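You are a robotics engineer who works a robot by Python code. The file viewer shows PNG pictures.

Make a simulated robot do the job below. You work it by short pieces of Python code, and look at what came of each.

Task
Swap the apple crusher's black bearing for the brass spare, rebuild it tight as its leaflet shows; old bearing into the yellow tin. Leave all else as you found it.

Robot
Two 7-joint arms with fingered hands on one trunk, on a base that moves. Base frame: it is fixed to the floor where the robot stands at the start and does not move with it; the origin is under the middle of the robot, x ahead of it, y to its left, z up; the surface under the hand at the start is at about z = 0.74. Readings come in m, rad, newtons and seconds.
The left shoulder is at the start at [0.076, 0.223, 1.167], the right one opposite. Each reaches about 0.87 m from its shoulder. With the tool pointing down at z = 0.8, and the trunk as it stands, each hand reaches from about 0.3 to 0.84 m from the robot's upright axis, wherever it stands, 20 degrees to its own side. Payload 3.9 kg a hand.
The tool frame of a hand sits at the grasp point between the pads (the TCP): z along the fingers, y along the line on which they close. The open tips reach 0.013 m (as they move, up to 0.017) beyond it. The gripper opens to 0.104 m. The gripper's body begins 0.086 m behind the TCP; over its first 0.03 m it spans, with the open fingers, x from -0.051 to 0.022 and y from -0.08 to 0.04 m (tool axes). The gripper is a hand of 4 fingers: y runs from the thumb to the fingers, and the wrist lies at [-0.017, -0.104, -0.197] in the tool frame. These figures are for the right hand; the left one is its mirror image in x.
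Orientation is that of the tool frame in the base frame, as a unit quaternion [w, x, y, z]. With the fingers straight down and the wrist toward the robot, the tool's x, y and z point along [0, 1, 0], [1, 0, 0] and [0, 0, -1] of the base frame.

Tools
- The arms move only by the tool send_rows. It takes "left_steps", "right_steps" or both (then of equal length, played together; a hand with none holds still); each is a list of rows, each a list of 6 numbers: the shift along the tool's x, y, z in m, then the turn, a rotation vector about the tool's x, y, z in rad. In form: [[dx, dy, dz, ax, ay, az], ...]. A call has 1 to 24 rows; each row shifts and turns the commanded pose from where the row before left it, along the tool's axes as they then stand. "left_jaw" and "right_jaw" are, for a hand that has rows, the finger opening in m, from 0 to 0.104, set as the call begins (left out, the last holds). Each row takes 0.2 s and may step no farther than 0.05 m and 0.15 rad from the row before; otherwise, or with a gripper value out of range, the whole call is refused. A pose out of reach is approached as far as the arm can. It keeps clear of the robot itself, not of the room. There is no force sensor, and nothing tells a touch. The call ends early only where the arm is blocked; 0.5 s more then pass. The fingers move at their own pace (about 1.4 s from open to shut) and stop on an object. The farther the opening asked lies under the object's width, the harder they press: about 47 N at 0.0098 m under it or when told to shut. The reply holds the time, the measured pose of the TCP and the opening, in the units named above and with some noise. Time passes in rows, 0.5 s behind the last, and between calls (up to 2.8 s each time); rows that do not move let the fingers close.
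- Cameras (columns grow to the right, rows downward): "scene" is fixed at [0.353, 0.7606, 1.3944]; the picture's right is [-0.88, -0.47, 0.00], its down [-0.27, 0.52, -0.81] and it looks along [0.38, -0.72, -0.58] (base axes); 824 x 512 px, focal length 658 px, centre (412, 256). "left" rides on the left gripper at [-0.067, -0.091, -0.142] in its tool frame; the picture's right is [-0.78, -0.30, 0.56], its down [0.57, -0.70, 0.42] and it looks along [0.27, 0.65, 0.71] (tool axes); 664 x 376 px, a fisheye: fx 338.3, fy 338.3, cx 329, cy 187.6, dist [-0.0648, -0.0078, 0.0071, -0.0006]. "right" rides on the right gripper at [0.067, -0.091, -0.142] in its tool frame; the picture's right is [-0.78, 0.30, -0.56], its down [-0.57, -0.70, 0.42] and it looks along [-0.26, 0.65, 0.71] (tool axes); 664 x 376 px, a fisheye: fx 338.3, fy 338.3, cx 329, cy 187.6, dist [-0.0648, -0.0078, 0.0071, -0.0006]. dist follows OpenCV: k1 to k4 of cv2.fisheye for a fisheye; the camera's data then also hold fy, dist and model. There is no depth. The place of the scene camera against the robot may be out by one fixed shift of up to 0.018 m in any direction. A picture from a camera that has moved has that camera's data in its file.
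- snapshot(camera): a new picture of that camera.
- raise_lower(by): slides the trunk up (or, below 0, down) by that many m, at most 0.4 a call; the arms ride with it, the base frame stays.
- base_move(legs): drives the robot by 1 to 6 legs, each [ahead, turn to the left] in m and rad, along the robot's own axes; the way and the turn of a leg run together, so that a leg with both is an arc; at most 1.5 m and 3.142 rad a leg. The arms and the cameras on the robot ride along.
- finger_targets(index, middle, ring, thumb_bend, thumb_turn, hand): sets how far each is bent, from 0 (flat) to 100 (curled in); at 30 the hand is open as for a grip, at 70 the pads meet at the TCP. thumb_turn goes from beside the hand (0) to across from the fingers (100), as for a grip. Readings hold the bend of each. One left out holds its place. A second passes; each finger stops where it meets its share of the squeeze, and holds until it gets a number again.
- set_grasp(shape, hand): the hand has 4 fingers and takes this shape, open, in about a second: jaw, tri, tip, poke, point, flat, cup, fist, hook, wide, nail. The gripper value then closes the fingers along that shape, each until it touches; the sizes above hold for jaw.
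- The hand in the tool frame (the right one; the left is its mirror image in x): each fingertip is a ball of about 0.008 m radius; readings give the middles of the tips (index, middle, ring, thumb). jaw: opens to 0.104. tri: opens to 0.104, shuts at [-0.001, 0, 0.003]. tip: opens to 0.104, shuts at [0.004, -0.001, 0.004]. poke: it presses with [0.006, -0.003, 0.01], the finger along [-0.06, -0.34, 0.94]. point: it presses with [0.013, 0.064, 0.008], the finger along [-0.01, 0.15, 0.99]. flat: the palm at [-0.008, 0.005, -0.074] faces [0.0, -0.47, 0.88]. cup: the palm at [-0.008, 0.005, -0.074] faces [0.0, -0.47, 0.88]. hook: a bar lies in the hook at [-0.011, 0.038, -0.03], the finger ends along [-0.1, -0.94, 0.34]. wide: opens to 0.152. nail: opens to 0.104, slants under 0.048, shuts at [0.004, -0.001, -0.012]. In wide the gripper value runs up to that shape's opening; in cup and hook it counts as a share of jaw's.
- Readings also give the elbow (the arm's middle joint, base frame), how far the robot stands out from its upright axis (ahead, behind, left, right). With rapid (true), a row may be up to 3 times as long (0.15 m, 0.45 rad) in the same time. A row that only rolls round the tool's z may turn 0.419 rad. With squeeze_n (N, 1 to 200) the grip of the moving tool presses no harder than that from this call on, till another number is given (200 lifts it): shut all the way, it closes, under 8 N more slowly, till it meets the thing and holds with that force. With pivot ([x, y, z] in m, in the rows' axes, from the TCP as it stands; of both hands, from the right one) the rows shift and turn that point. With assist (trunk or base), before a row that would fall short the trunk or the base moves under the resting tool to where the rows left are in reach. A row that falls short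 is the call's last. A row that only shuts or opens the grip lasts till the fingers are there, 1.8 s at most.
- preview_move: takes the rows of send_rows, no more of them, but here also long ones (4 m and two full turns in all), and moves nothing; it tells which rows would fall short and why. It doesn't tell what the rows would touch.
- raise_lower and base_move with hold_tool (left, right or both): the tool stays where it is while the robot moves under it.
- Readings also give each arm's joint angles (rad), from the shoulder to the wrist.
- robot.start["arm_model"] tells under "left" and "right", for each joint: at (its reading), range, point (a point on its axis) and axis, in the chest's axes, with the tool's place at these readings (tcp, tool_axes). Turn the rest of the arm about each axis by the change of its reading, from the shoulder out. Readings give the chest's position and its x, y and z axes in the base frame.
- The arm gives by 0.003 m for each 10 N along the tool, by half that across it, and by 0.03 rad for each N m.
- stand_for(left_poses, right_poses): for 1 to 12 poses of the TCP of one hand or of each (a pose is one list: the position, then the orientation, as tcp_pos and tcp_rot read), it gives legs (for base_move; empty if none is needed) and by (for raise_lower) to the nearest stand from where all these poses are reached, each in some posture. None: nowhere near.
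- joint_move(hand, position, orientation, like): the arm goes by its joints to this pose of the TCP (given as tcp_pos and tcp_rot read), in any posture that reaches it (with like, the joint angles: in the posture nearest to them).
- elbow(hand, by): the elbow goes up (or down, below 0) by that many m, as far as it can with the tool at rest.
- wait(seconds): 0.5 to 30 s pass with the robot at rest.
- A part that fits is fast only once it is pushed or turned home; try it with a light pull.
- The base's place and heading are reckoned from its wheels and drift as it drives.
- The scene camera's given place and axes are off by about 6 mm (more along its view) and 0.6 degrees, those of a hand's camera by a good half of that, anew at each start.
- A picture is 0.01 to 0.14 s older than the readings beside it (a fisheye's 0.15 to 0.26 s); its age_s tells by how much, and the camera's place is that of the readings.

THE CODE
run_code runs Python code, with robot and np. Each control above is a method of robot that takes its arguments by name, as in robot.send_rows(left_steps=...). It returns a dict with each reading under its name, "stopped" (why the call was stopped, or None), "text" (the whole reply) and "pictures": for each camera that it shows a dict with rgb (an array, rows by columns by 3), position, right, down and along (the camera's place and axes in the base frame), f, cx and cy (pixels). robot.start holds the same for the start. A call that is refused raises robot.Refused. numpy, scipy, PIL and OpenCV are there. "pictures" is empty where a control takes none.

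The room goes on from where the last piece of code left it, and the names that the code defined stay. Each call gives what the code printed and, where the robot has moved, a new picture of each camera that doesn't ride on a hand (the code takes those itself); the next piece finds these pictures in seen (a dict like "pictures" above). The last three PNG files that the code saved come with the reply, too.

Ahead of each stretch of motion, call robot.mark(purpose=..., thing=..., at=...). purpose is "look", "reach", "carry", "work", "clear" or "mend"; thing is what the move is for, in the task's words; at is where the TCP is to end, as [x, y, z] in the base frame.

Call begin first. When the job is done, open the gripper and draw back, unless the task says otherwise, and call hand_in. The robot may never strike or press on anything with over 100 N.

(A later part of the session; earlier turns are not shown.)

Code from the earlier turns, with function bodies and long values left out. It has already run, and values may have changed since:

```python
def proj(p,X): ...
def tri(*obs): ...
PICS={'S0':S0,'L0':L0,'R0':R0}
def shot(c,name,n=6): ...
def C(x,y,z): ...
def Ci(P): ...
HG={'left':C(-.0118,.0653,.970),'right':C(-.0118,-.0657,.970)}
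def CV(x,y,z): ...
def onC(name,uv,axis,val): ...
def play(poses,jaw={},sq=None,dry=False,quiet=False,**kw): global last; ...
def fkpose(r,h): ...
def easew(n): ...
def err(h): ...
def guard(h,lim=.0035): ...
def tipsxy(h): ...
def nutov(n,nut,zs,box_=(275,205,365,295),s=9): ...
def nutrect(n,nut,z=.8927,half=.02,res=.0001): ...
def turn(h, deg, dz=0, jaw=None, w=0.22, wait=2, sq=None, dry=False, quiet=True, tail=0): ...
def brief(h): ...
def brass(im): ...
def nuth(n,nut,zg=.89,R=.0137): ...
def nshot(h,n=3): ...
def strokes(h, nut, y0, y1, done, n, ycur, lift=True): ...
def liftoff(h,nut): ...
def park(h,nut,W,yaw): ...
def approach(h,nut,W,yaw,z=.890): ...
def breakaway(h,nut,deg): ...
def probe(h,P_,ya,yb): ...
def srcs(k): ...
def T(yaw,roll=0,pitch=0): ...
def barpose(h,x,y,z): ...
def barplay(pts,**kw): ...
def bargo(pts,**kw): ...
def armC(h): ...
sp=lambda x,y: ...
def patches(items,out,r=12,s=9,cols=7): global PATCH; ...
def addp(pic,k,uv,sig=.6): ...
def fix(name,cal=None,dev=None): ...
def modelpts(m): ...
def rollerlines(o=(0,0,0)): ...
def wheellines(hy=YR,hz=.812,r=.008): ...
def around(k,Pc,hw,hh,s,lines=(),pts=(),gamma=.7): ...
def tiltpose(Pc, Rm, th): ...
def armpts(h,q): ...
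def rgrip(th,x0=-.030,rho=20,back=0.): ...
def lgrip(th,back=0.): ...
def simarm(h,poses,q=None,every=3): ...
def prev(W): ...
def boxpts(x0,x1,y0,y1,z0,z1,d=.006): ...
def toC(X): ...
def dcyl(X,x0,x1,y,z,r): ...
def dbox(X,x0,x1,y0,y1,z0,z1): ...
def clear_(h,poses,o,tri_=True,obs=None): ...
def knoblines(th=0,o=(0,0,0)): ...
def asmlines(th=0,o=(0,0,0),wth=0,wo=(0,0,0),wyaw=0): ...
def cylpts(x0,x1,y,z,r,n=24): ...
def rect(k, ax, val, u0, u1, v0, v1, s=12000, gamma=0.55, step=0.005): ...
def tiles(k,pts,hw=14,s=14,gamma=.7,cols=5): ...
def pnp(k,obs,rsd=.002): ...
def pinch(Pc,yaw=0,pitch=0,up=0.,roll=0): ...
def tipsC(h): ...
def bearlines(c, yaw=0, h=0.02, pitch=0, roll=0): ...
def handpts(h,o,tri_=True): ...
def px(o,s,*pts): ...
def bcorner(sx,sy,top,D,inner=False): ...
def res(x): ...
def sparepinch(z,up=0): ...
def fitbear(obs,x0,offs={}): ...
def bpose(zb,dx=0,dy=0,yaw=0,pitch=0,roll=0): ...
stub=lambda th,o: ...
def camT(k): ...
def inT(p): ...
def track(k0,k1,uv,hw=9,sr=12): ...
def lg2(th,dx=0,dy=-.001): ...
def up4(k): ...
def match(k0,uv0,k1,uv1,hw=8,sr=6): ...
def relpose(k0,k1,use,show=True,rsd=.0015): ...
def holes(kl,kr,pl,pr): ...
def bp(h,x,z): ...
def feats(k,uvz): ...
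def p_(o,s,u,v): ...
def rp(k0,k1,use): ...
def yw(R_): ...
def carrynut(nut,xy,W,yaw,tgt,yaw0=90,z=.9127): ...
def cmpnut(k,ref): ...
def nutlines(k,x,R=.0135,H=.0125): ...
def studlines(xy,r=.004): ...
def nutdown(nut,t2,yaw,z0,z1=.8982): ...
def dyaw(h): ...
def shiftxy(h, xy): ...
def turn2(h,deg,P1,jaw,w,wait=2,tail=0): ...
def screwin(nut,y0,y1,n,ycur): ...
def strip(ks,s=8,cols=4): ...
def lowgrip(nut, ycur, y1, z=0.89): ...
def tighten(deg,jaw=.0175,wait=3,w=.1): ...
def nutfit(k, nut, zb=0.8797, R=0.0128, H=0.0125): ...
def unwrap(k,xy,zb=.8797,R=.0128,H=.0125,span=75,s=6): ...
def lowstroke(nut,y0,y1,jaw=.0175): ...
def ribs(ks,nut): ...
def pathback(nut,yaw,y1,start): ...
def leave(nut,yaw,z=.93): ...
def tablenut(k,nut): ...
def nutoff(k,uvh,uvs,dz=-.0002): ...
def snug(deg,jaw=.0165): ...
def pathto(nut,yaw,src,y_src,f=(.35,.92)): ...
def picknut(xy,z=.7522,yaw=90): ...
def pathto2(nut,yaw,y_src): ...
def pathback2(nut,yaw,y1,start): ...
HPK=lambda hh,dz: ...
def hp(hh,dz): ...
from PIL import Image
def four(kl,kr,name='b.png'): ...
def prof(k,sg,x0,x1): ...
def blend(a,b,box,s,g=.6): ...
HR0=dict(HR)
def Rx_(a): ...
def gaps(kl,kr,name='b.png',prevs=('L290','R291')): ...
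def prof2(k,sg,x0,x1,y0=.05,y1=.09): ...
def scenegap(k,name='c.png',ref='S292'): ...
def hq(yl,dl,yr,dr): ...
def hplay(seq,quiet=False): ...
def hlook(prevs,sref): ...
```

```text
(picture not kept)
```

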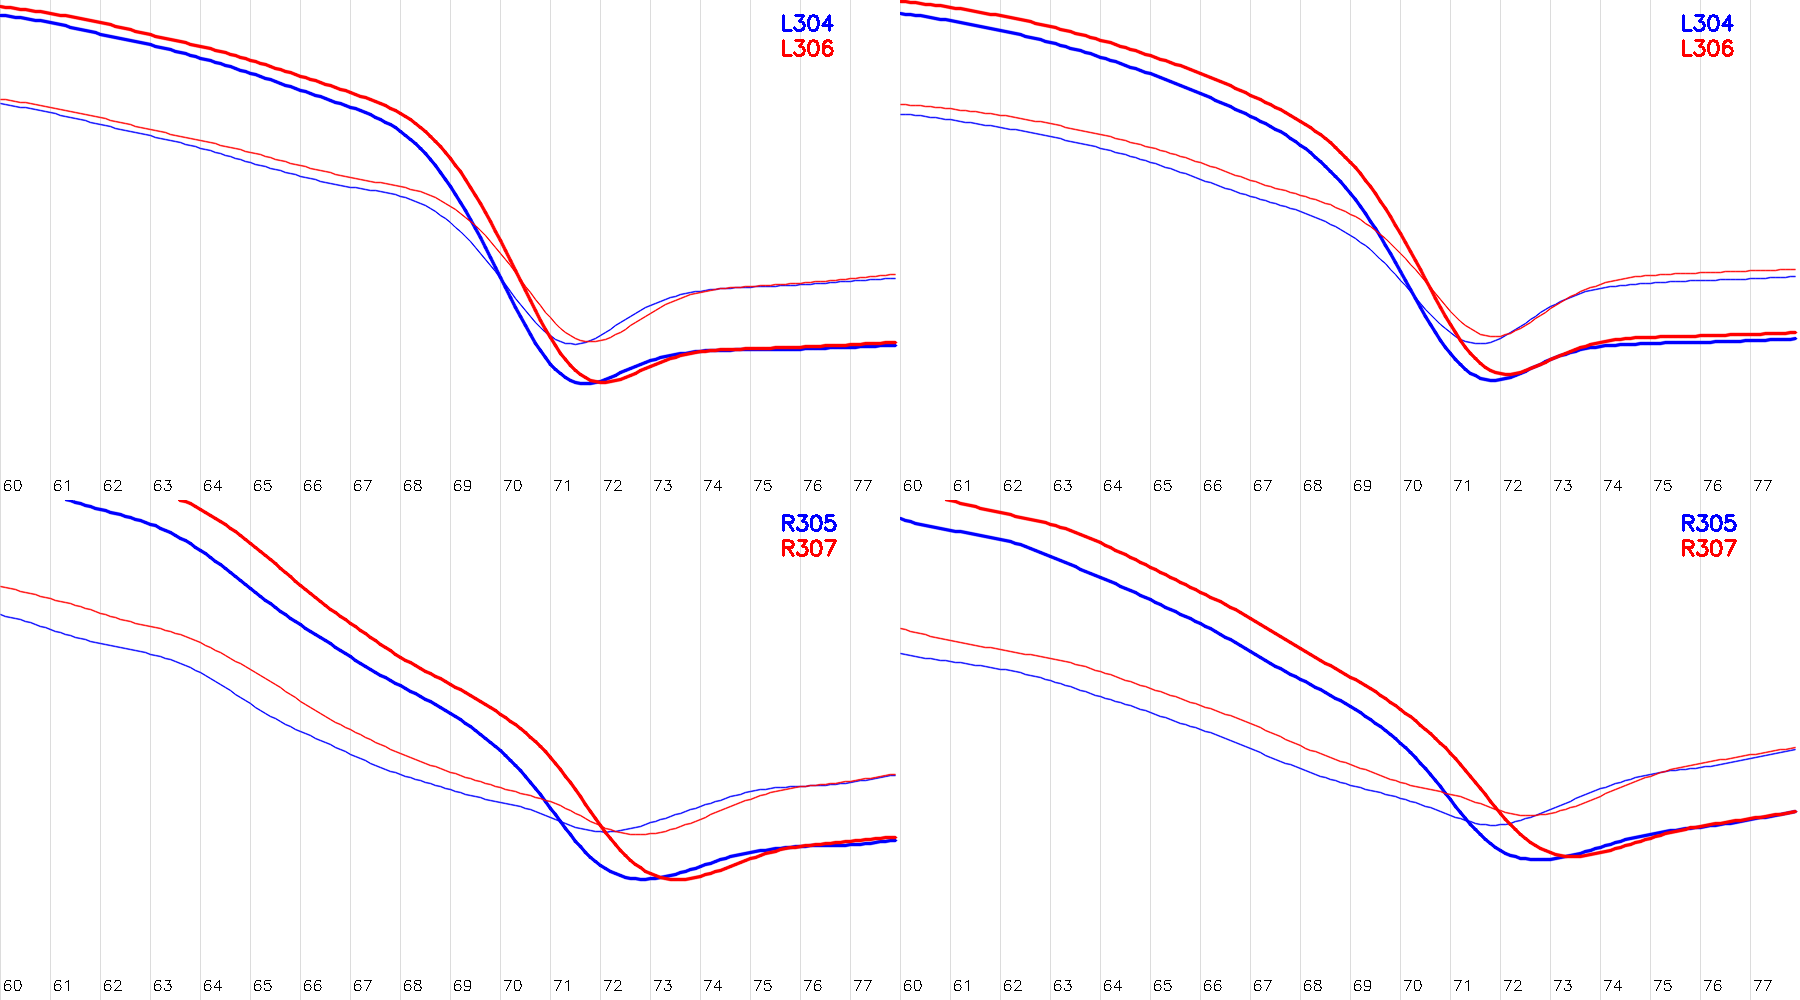

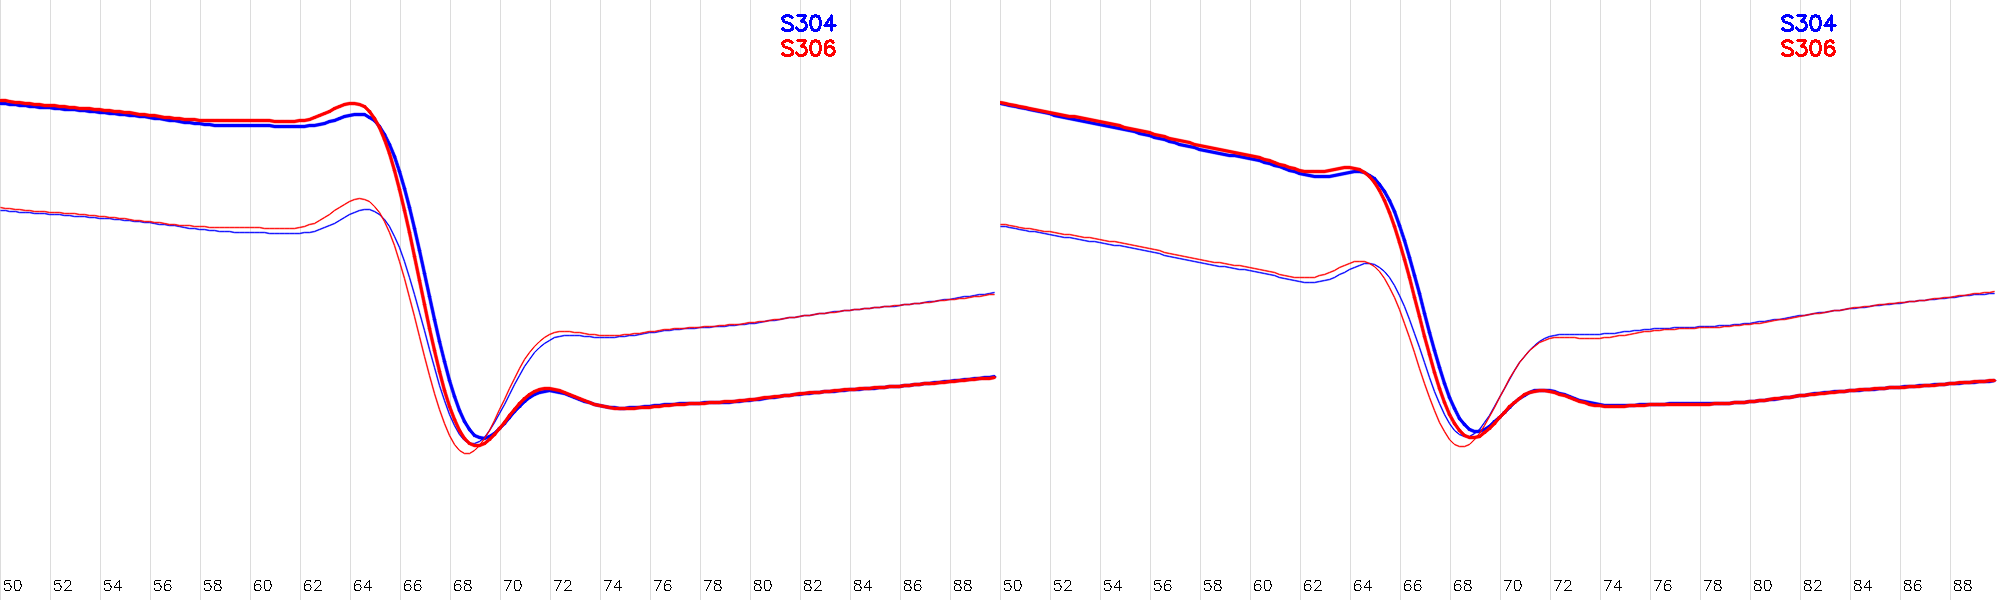

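```python
hplay([(-.0032,.0295,-.0025,.0212),(-.004,.0283,-.0014,.0215),(-.004,.0283,-.0014,.0215),(-.004,.0283,-.0014,.0215)])
hlook(('L306','R307'),'S306')
```

```text
left t 1095.6 C [-0.0124  0.0616  0.9983] err [ 1.6 -0.3  0.4] fk [-0.5 -1.  -1.3] deg [-0.01 -0.21 -0.15] [ 0.02 -0.14 -0.19] open 0.0027 [71.0, 70.0, 70.0, 65.0, 100.0] q [1.148, 0.738, -0.827, 1.541, 1.751, -1.363, -0.744] cz 1.1829
right t 1095.6 C [-0.0128 -0.0668  0.9915] err [-1.  -1.4 -0.9] fk [-0.8 -0.7 -1.3] deg [-0.06 -0.04  0.19] [-0.03  0.05  0.07] open 0.0015 [70.0, 70.0, 70.0, 68.0, 100.0] q [1.243, 1.094, -1.089, 1.747, 1.941, -1.091, -0.654] cz 1.1829
L308 R309 S308
at 1096 s; pictures: scene, a.png, b.png, c.png
```

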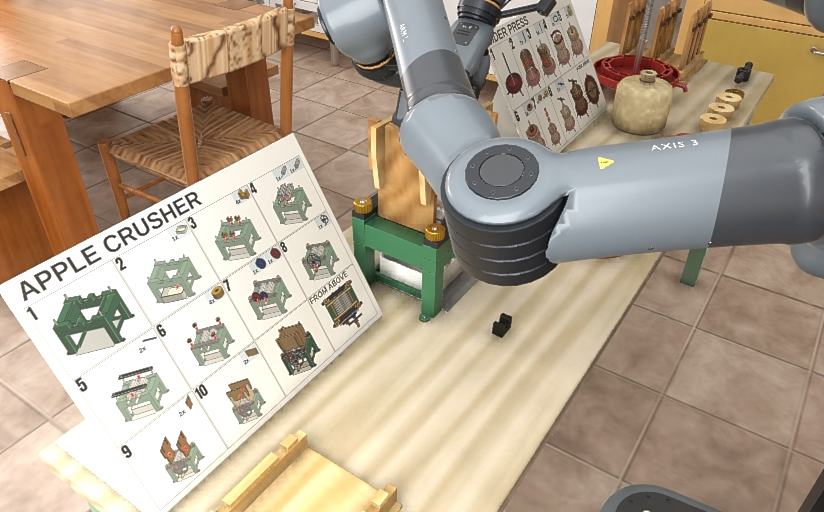

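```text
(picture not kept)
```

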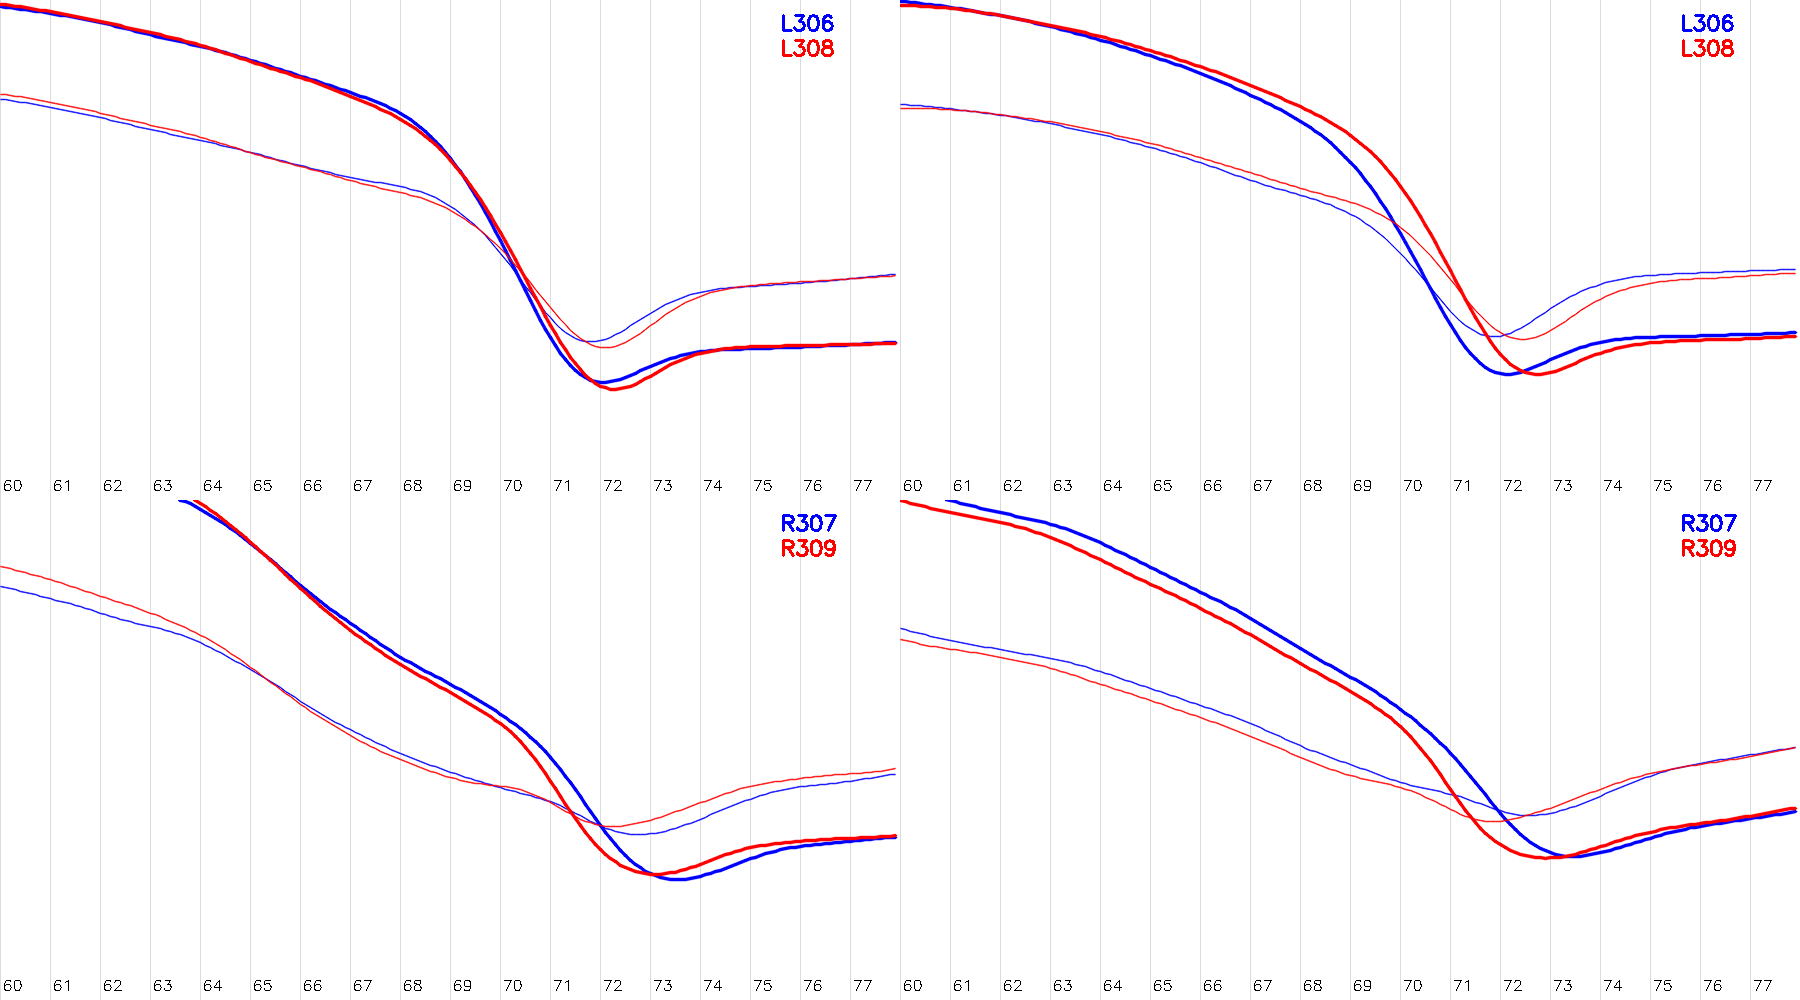

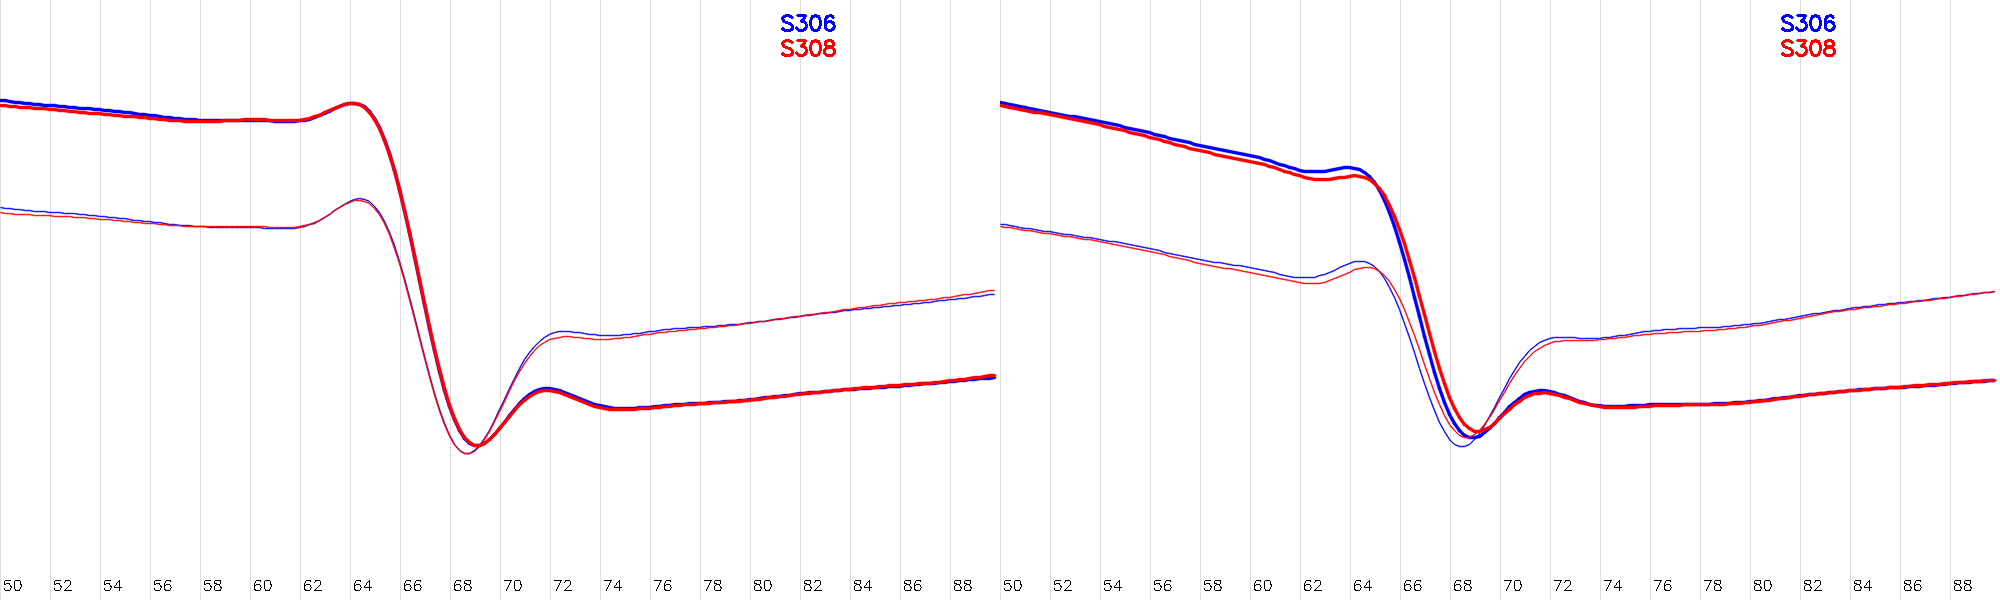

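```python
def hq2(yl,dl,tl,yr,dr,tr):
    return {'left':(HG['left']+CV(-.0002,yl,dl),Rx_(tl)@HR0['left']),'right':(HG['right']+CV(-.0006,yr,dr),Rx_(tr)@HR0['right'])}
def hplay2(seq,quiet=False):
    ps=[hq2(*s) for s in seq]; play({hh:[p[hh] for p in ps] for hh in ('left','right')},quiet=quiet)
a_=np.array([-.004,.0283,.008,-.0014,.0215,-.015]); b_=np.array([-.005,.0283,.04,.0016,.022,-.005])
hplay2([a_+(b_-a_)*t for t in (.33,.67,1,1,1)])
hlook(('L308','R309'),'S308')
```

```text
left t 1097.1 C [-0.0124  0.0606  0.9983] err [-0.   0.  -1.3] fk [-0.8 -0.2 -0.9] deg [ 0.24  0.22 -0.04] [ 0.13  0.11 -0.03] open 0.0026 [71.0, 70.0, 71.0, 65.0, 100.0] q [1.166, 0.731, -0.843, 1.538, 1.735, -1.379, -0.723] cz 1.1829
right t 1097.1 C [-0.0128 -0.0638  0.992 ] err [ 1.5 -1.4 -2.3] fk [ 0.3 -0.6 -1.8] deg [-0.17 -0.01 -0.26] [-0.11 -0.07 -0.15] open 0.0016 [70.0, 70.0, 70.0, 68.0, 100.0] q [1.241, 1.089, -1.087, 1.745, 1.939, -1.082, -0.651] cz 1.1829
L310 R311 S310
at 1097 s; pictures: scene, a.png, b.png, c.png
```

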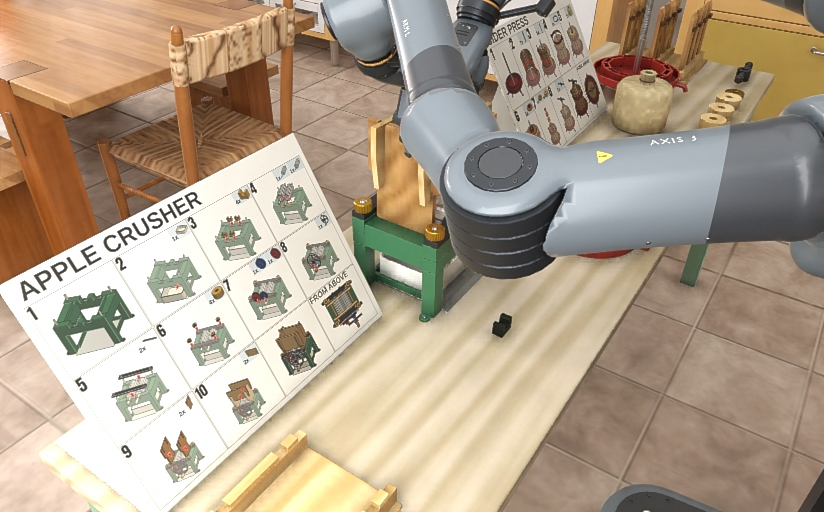

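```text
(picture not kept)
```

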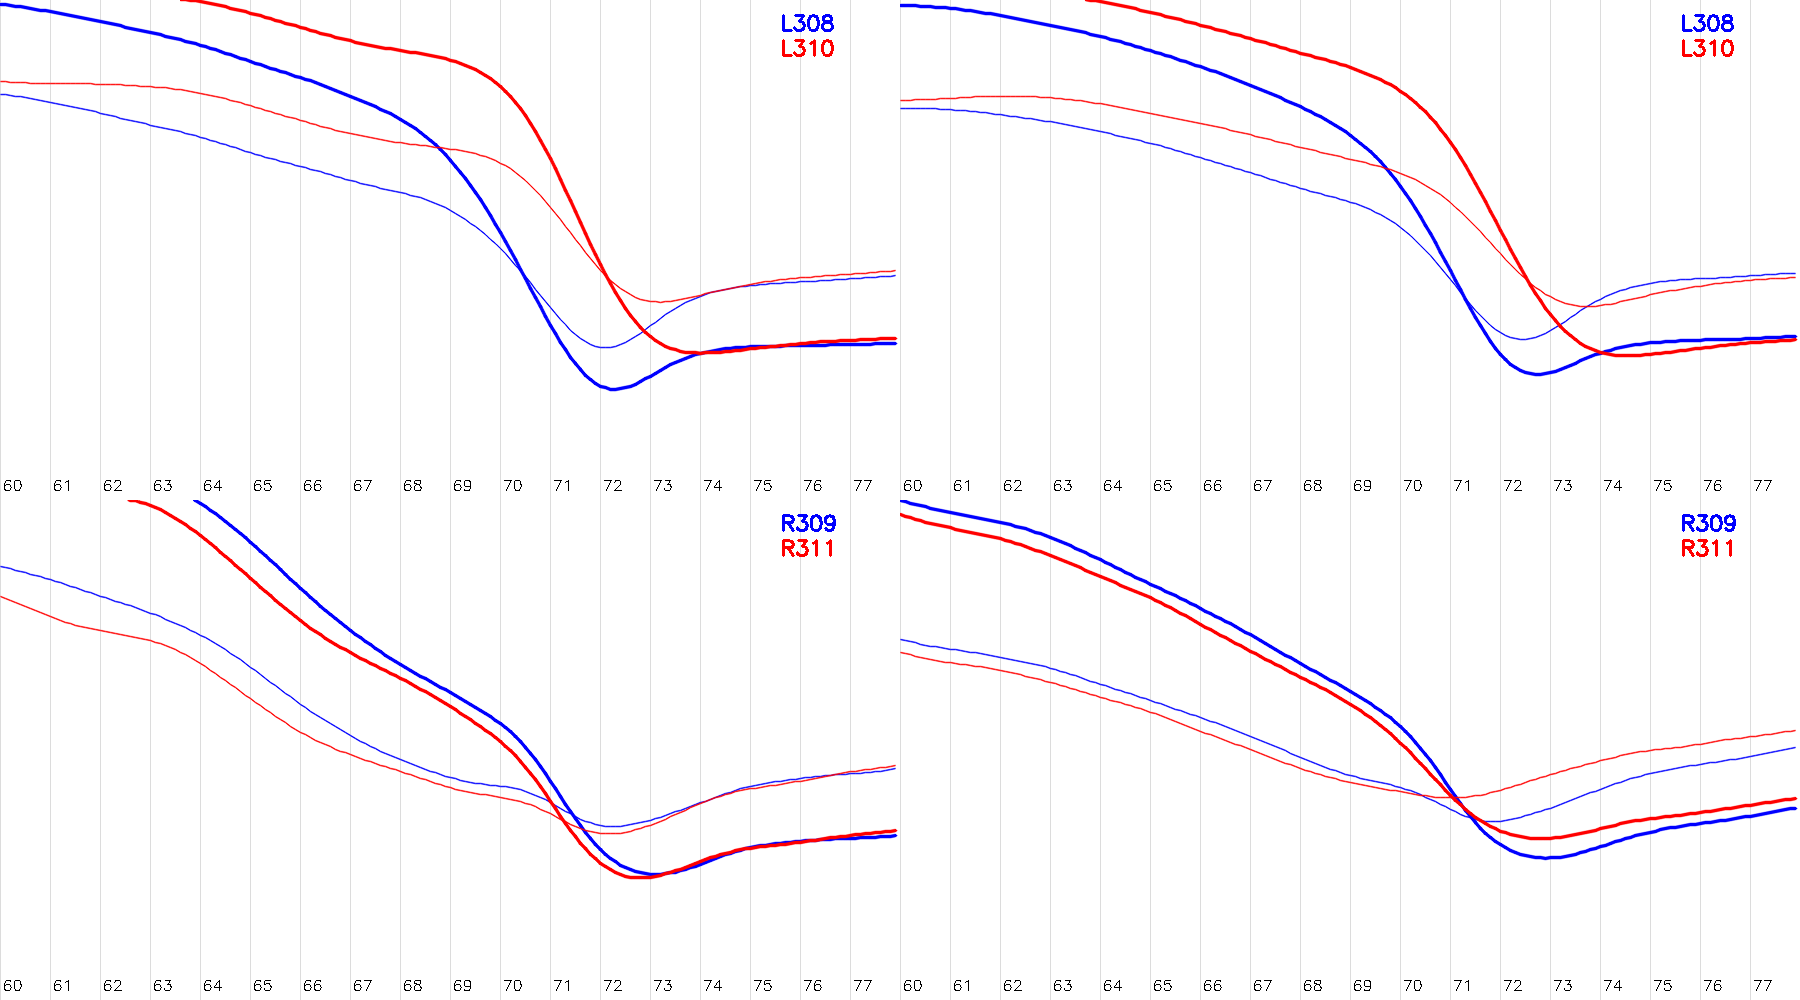

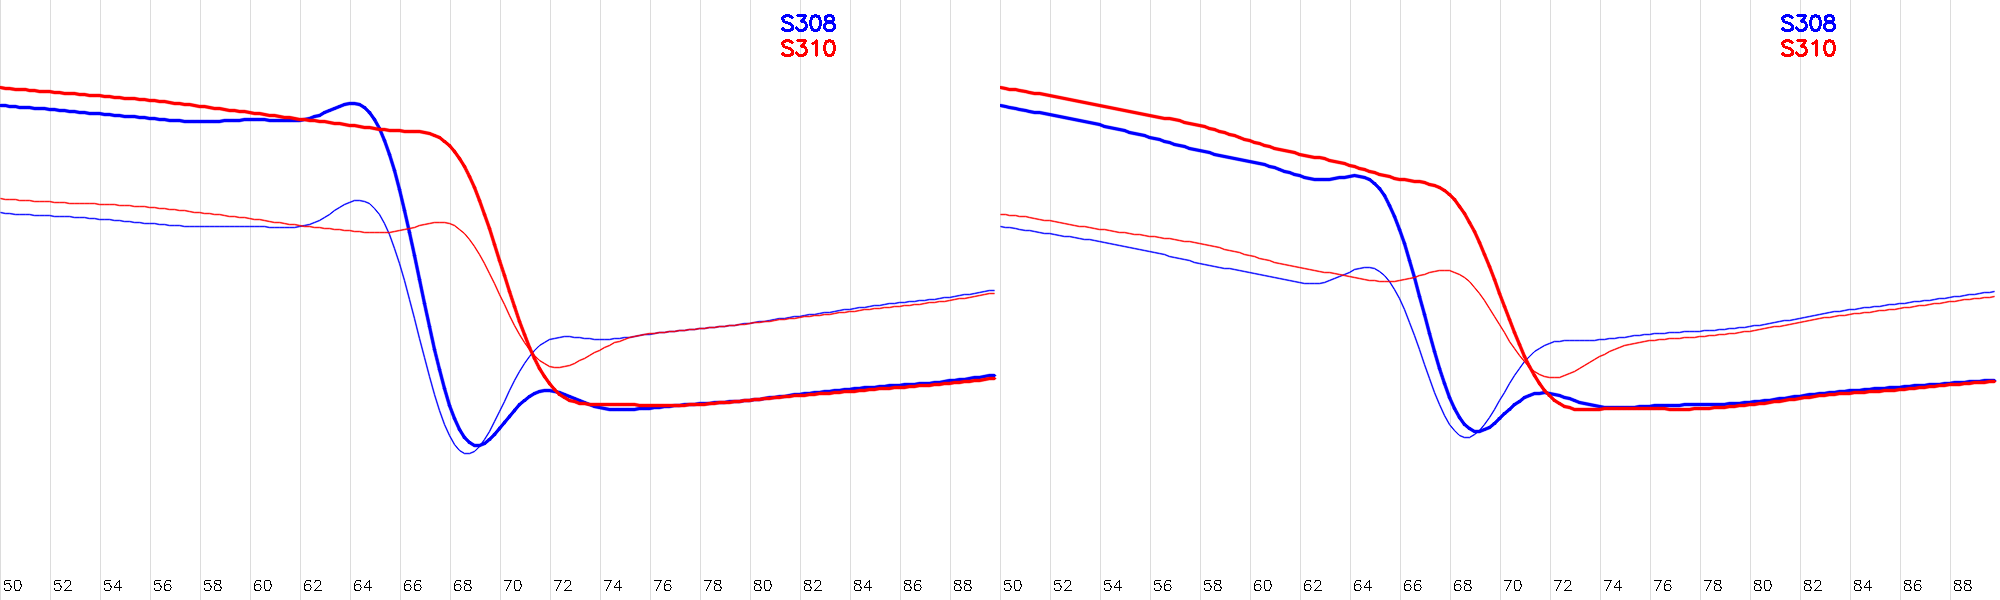

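```python
robot.mark(purpose='carry',thing='hopper',at=list(map(float,HG['right'])))
c_=np.array([-.0035,.020,.022,.0016,.0175,0]); d_=np.array([-.001,.009,.004,.0008,.009,0])
hplay2([b_+(c_-b_)*t for t in (.4,.8,1)])
eL,eR=err('left')[2],err('right')[2]; print(eL,eR)
if eL<.0042 and eR<.0042:
    hplay2([c_+(d_-c_)*t for t in (.3,.65,1,1)])
kl=nshot('left'); kr=nshot('right'); print(kl,kr); four(kl,kr,'a.png')
```

```text
left t 1097.8 C [-0.0124  0.0621  0.99  ] err [ 0.3 -1.9 -0.6] fk [-0.2 -0.8  1. ] deg [ 0.12  0.17 -0.03] [ 0.12 -0.02 -0.01] open 0.0029 [71.0, 70.0, 71.0, 65.0, 100.0] q [1.147, 0.733, -0.838, 1.538, 1.737, -1.363, -0.74] cz 1.1829
right t 1097.8 C [-0.0128 -0.0638  0.9875] err [-0.  -0.7  0.2] fk [ 0.1 -0.9 -0.6] deg [-0.46  0.02 -0.15] [-0.42  0.02 -0.12] open 0.0016 [70.0, 70.0, 70.0, 68.0, 100.0] q [1.236, 1.087, -1.089, 1.744, 1.936, -1.079, -0.654] cz 1.1829
0.0004514554139221694 -0.0003261527965126521
left t 1099.2 C [-0.0124  0.0646  0.979 ] err [-0.3 -0.8  1.2] fk [-1.  -1.2 -0.1] deg [ 0.12  0.01 -0.15] [ 0.03  0.07 -0.09] open 0.0029 [71.0, 70.0, 70.0, 65.0, 100.0] q [1.117, 0.735, -0.834, 1.539, 1.738, -1.344, -0.764] cz 1.1828
right t 1099.2 C [-0.0128 -0.0646  0.979 ] err [ 1.5 -1.2 -1.4] fk [ 0.7 -0.2 -0.5] deg [-0.46  0.02 -0.15] [-0.27 -0.02 -0.17] open 0.0016 [70.0, 70.0, 70.0, 68.0, 100.0] q [1.222, 1.082, -1.093, 1.742, 1.927, -1.066, -0.661] cz 1.1828
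L312 R313
at 1099 s; pictures: scene, a.png
```

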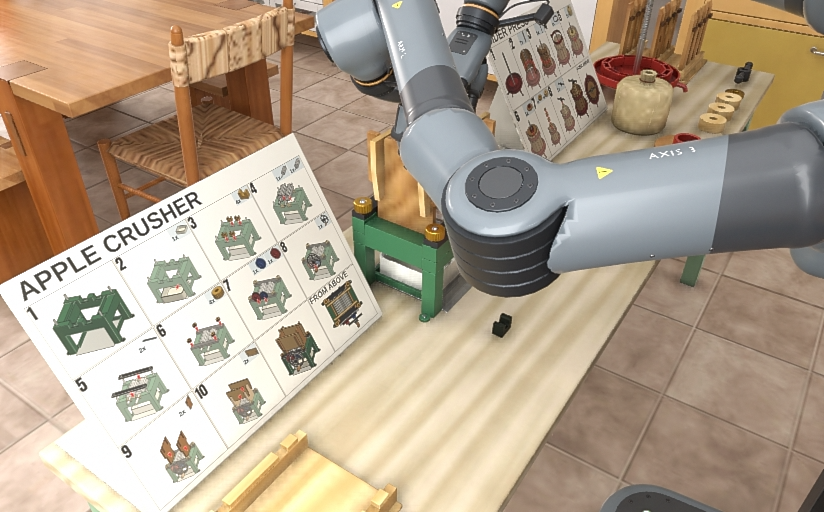

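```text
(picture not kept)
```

```python
robot.mark(purpose='work',thing='hopper',at=list(map(float,HG['right'])))
e_=np.array([-.0005,-.004,0,.0005,-.004,0])
hplay2([d_+(e_-d_)*t for t in (.3,.6,.85,1,1)])
kl=nshot('left'); kr=nshot('right'); print(kl,kr); four(kl,kr,'a.png'); shot('scene','S314',6)
ims=[around(k,C(0,.07,.92),60,70,5,(),gamma=.8) for k in ('S314','S4','S0')]
Image.fromarray(np.hstack(ims)).save('b.png')
Image.fromarray(blend('S0','S314',(340,105,470,255),12,g=.8)).save('c.png')
```

```text
left t 1100.2 C [-0.0124  0.0651  0.966 ] err [-0.5 -1.1  2.8] fk [ 0.8 -0.4  3.1] deg [ 0.11 -0.12  0.08] [ 0.1  -0.15  0.05] open 0.0014 [70.0, 70.0, 70.0, 66.0, 100.0] q [1.1, 0.73, -0.84, 1.532, 1.726, -1.328, -0.78] cz 1.1844
right t 1100.2 C [-0.0128 -0.0649  0.966 ] err [0.9 0.7 2.4] fk [0.8 1.1 4. ] deg [0.12 0.11 0.19] [ 0.15 -0.    0.18] open 0.0016 [70.0, 70.0, 70.0, 68.0, 100.0] q [1.203, 1.072, -1.094, 1.735, 1.922, -1.054, -0.679] cz 1.1844
L314 R315
at 1100 s; pictures: scene, a.png, b.png, c.png
```

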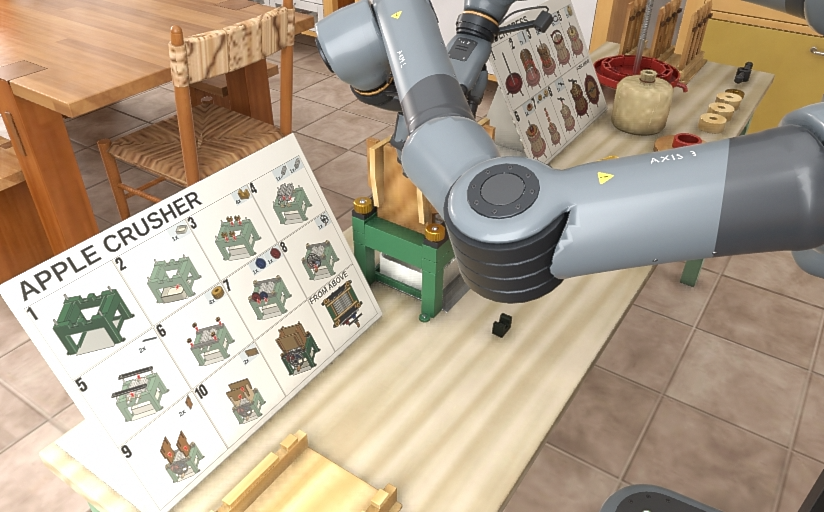

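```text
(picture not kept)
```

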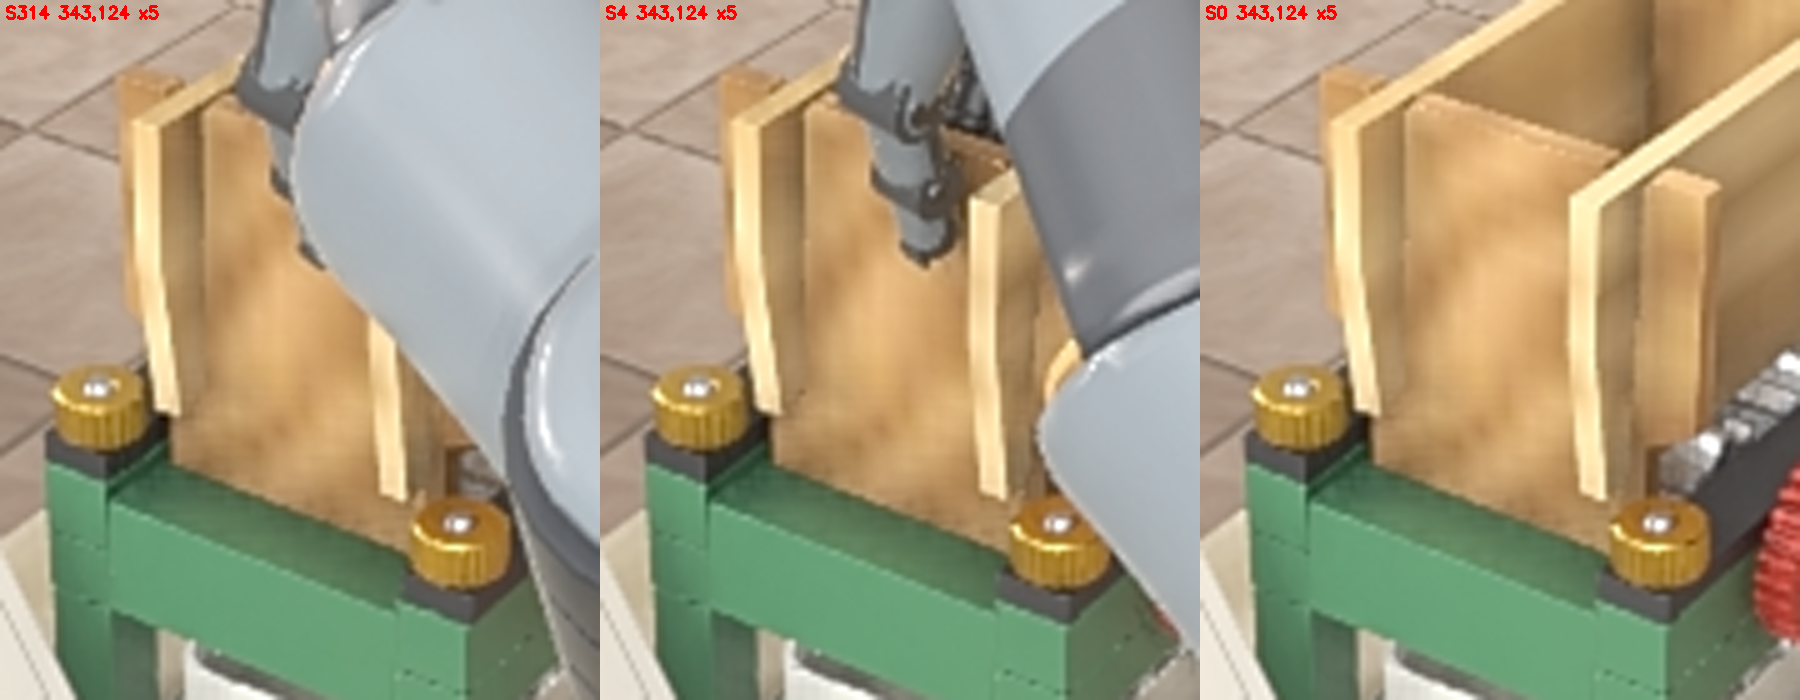

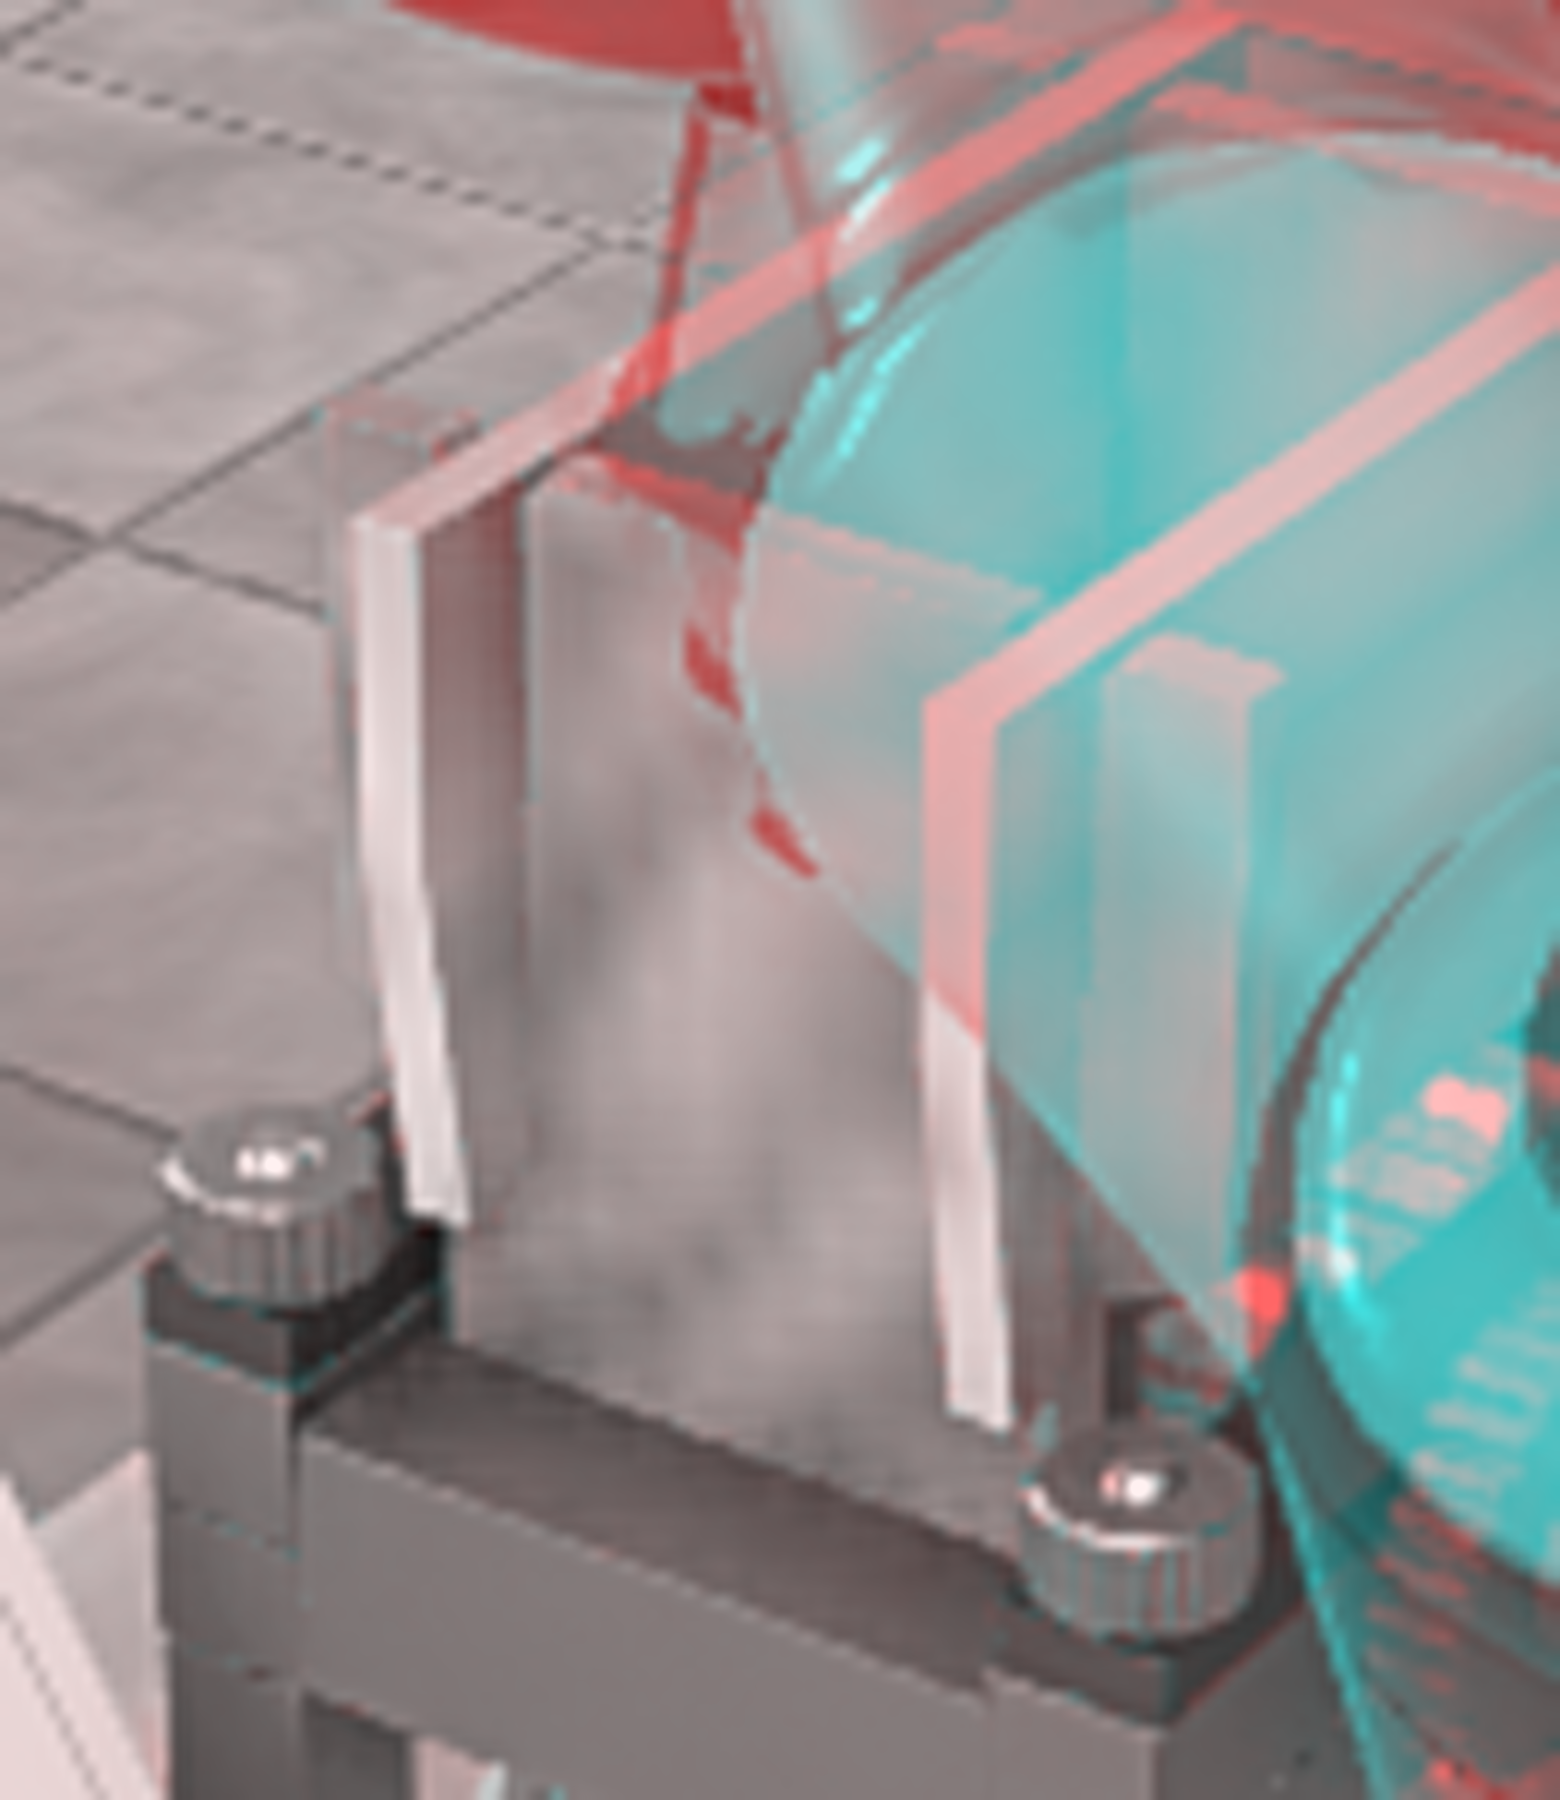

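```python
TIN=C(-.125,-.48,.76)
cand=[]
for k in PICS:
    c=fix(k); d=TIN-c['position']; dist=np.linalg.norm(d)
    if d@c['along']/dist<.4: continue
    uv=proj(c,np.array([TIN]))[0]; H_,W_=c['rgb'].shape[:2]
    if not(15<uv[0]<W_-15 and 15<uv[1]<H_-15): continue
    u,v=int(uv[0]),int(uv[1]); p=c['rgb'][v-12:v+12,u-12:u+12].astype(float)
    yl=((p[...,0]>110)&(p[...,2]<.45*p[...,0])&(p[...,1]>.7*p[...,0])).mean()
    if yl>.2: cand.append((round(float(dist),2),k,round(float(yl),2),Ci(c['position']).round(2).tolist()))
cand.sort()
print(len(cand)); 
for c_ in cand[:45]: print(c_)
print([c_[1] for c_ in cand[45:]])
```

```text
82
(0.56, 'R267', 0.96, [-0.12, 0.01, 1.03])
(0.57, 'L172', 0.82, [-0.31, 0.06, 0.84])
(0.57, 'R260', 0.34, [-0.11, 0.02, 1.04])
(0.57, 'R261', 0.38, [-0.11, 0.02, 1.04])
(0.57, 'R262', 0.35, [-0.11, 0.02, 1.04])
(0.57, 'R263', 0.39, [-0.11, 0.02, 1.04])
(0.57, 'R264', 0.37, [-0.11, 0.02, 1.04])
(0.57, 'R265', 0.39, [-0.11, 0.02, 1.04])
(0.57, 'R268', 0.56, [-0.11, 0.02, 1.03])
(0.57, 'R28', 0.85, [-0.12, 0.01, 1.04])
(0.57, 'R29', 0.85, [-0.12, 0.01, 1.04])
(0.57, 'R31', 0.85, [-0.12, 0.01, 1.04])
(0.57, 'R33', 0.86, [-0.12, 0.01, 1.04])
(0.58, 'L113', 0.77, [-0.34, 0.05, 0.86])
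(0.58, 'L115', 0.83, [-0.31, 0.06, 0.84])
(0.58, 'L117', 0.8, [-0.31, 0.06, 0.84])
(0.58, 'L119', 0.83, [-0.31, 0.06, 0.87])
(0.58, 'L170', 0.78, [-0.31, 0.06, 0.87])
(0.58, 'L174', 0.8, [-0.34, 0.05, 0.86])
(0.59, 'R248', 0.86, [0.03, 0.02, 1.03])
(0.59, 'R253', 0.93, [0.03, 0.02, 1.03])
(0.6, 'L121', 0.84, [-0.3, 0.06, 0.96])
(0.6, 'L125', 0.86, [-0.3, 0.06, 0.96])
(0.6, 'L164', 0.87, [-0.3, 0.06, 0.96])
(0.6, 'L166', 0.87, [-0.3, 0.06, 0.96])
(0.6, 'L168', 0.88, [-0.3, 0.06, 0.96])
(0.6, 'R0', 0.96, [-0.31, -0.14, 1.22])
(0.61, 'L127', 0.9, [-0.32, 0.05, 0.99])
(0.61, 'L163', 0.88, [-0.32, 0.06, 0.98])
(0.61, 'R240', 0.94, [0.15, -0.02, 1.04])
(0.61, 'R241', 0.95, [0.15, -0.02, 1.04])
(0.61, 'R242', 0.95, [0.15, -0.02, 1.04])
(0.61, 'R243', 0.93, [0.15, -0.02, 1.04])
(0.61, 'R244', 0.92, [0.15, -0.02, 1.04])
(0.61, 'R245', 0.94, [0.15, -0.02, 1.04])
(0.61, 'R246', 0.93, [0.15, -0.02, 1.04])
(0.61, 'R271', 0.89, [-0.1, 0.02, 1.1])
(0.61, 'R46', 0.77, [0.15, -0.01, 1.04])
(0.62, 'R44', 0.73, [0.05, 0.03, 1.07])
(0.73, 'L312', 0.87, [-0.08, 0.15, 1.13])
(0.73, 'L314', 0.85, [-0.08, 0.16, 1.12])
(0.73, 'L4', 0.9, [-0.08, 0.16, 1.12])
(0.74, 'L284', 0.82, [-0.08, 0.16, 1.14])
(0.74, 'L286', 0.82, [-0.08, 0.16, 1.14])
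(0.74, 'L288', 0.84, [-0.08, 0.16, 1.14])
['L290', 'L292', 'L296', 'L298', 'L300', 'L302', 'L304', 'L306', 'L308', 'L310', 'L5', 'L280', 'L282', 'L294', 'L278', 'L3', 'L6', 'L18', 'L270', 'L10', 'L272', 'S10', 'S100', 'S121', 'S145', 'S147', 'S169', 'S171', 'S173', 'S18', 'S200', 'S24', 'S3', 'S4', 'S5', 'S6', 'S7']
at 1100 s; pictures: none, as the robot has not moved
```

```python
ks=['R267','R248','R0','R240','L172','L121','S10','R271','L314']
ims=[around(k,TIN,32,32,10,gamma=.9) for k in ks]
Image.fromarray(np.vstack([np.hstack(ims[i:i+3]) for i in range(0,9,3)])).save('a.png')
```

```text
at 1100 s; pictures: a.png
```

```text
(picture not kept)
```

```python
obs={'R240':px((357,67),10,(345,140),(565,370),(450,588),(198,325)),
'L121':px((227,9),10,(285,45),(212,260),(348,605),(423,325)),
'S10':px((572,136),10,(98,302),(425,195),(635,315),(297,432)),
'L314':px((315,2),10,(232,250),(465,145),(488,380),(222,485))}
grp={}
for k,us in obs.items():
    Ps=np.array([onC(k,u,2,.768) for u in us]); m=Ps.mean(0); print(k,Ps[:,:2].round(3).tolist(),m.round(3))
    for u,p in zip(us,Ps): grp.setdefault((p[0]>m[0],p[1]>m[1]),[]).append((fix(k),u))
TC=[]
for g,o in grp.items():
    X,r=tri(*o); print(g,len(o),Ci(X).round(4),r); TC.append(Ci(X))
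print(np.mean(TC,0))
ims=[around(k,C(-.175,.066,.752),20,20,14,gamma=.5) for k in ('L314','R315','S314','L278','R279','L270')]
Image.fromarray(np.vstack([np.hstack(ims[:3]),np.hstack(ims[3:])])).save('a.png')
```

```text
R240 [[-0.124, -0.528], [-0.179, -0.502], [-0.14, -0.417], [-0.086, -0.443]] [-0.132 -0.472  0.768]
L121 [[-0.176, -0.495], [-0.127, -0.524], [-0.088, -0.438], [-0.145, -0.416]] [-0.134 -0.468  0.768]
S10 [[-0.086, -0.448], [-0.124, -0.533], [-0.179, -0.506], [-0.14, -0.419]] [-0.132 -0.477  0.768]
L314 [[-0.121, -0.524], [-0.175, -0.498], [-0.138, -0.411], [-0.084, -0.441]] [-0.129 -0.469  0.768]
(np.True_, np.False_) 4 [-0.1242 -0.5306  0.7666] [[-0.7, -0.5], [-0.4, 0.6], [-0.7, 1.1], [0.6, -1.4]]
(np.False_, np.False_) 4 [-0.1769 -0.5011  0.7678] [[-0.7, -0.1], [-1.0, -1.0], [-1.7, 0.8], [0.3, -0.9]]
(np.False_, np.True_) 4 [-0.1411 -0.4194  0.766 ] [[-0.5, -0.2], [0.2, 1.9], [0.6, 1.0], [0.1, -1.6]]
(np.True_, np.True_) 4 [-0.0858 -0.4448  0.767 ] [[-0.5, -0.3], [-0.9, -0.1], [-0.8, 1.0], [0.3, -0.8]]
[-0.132  -0.474   0.7668]
at 1100 s; pictures: a.png
```

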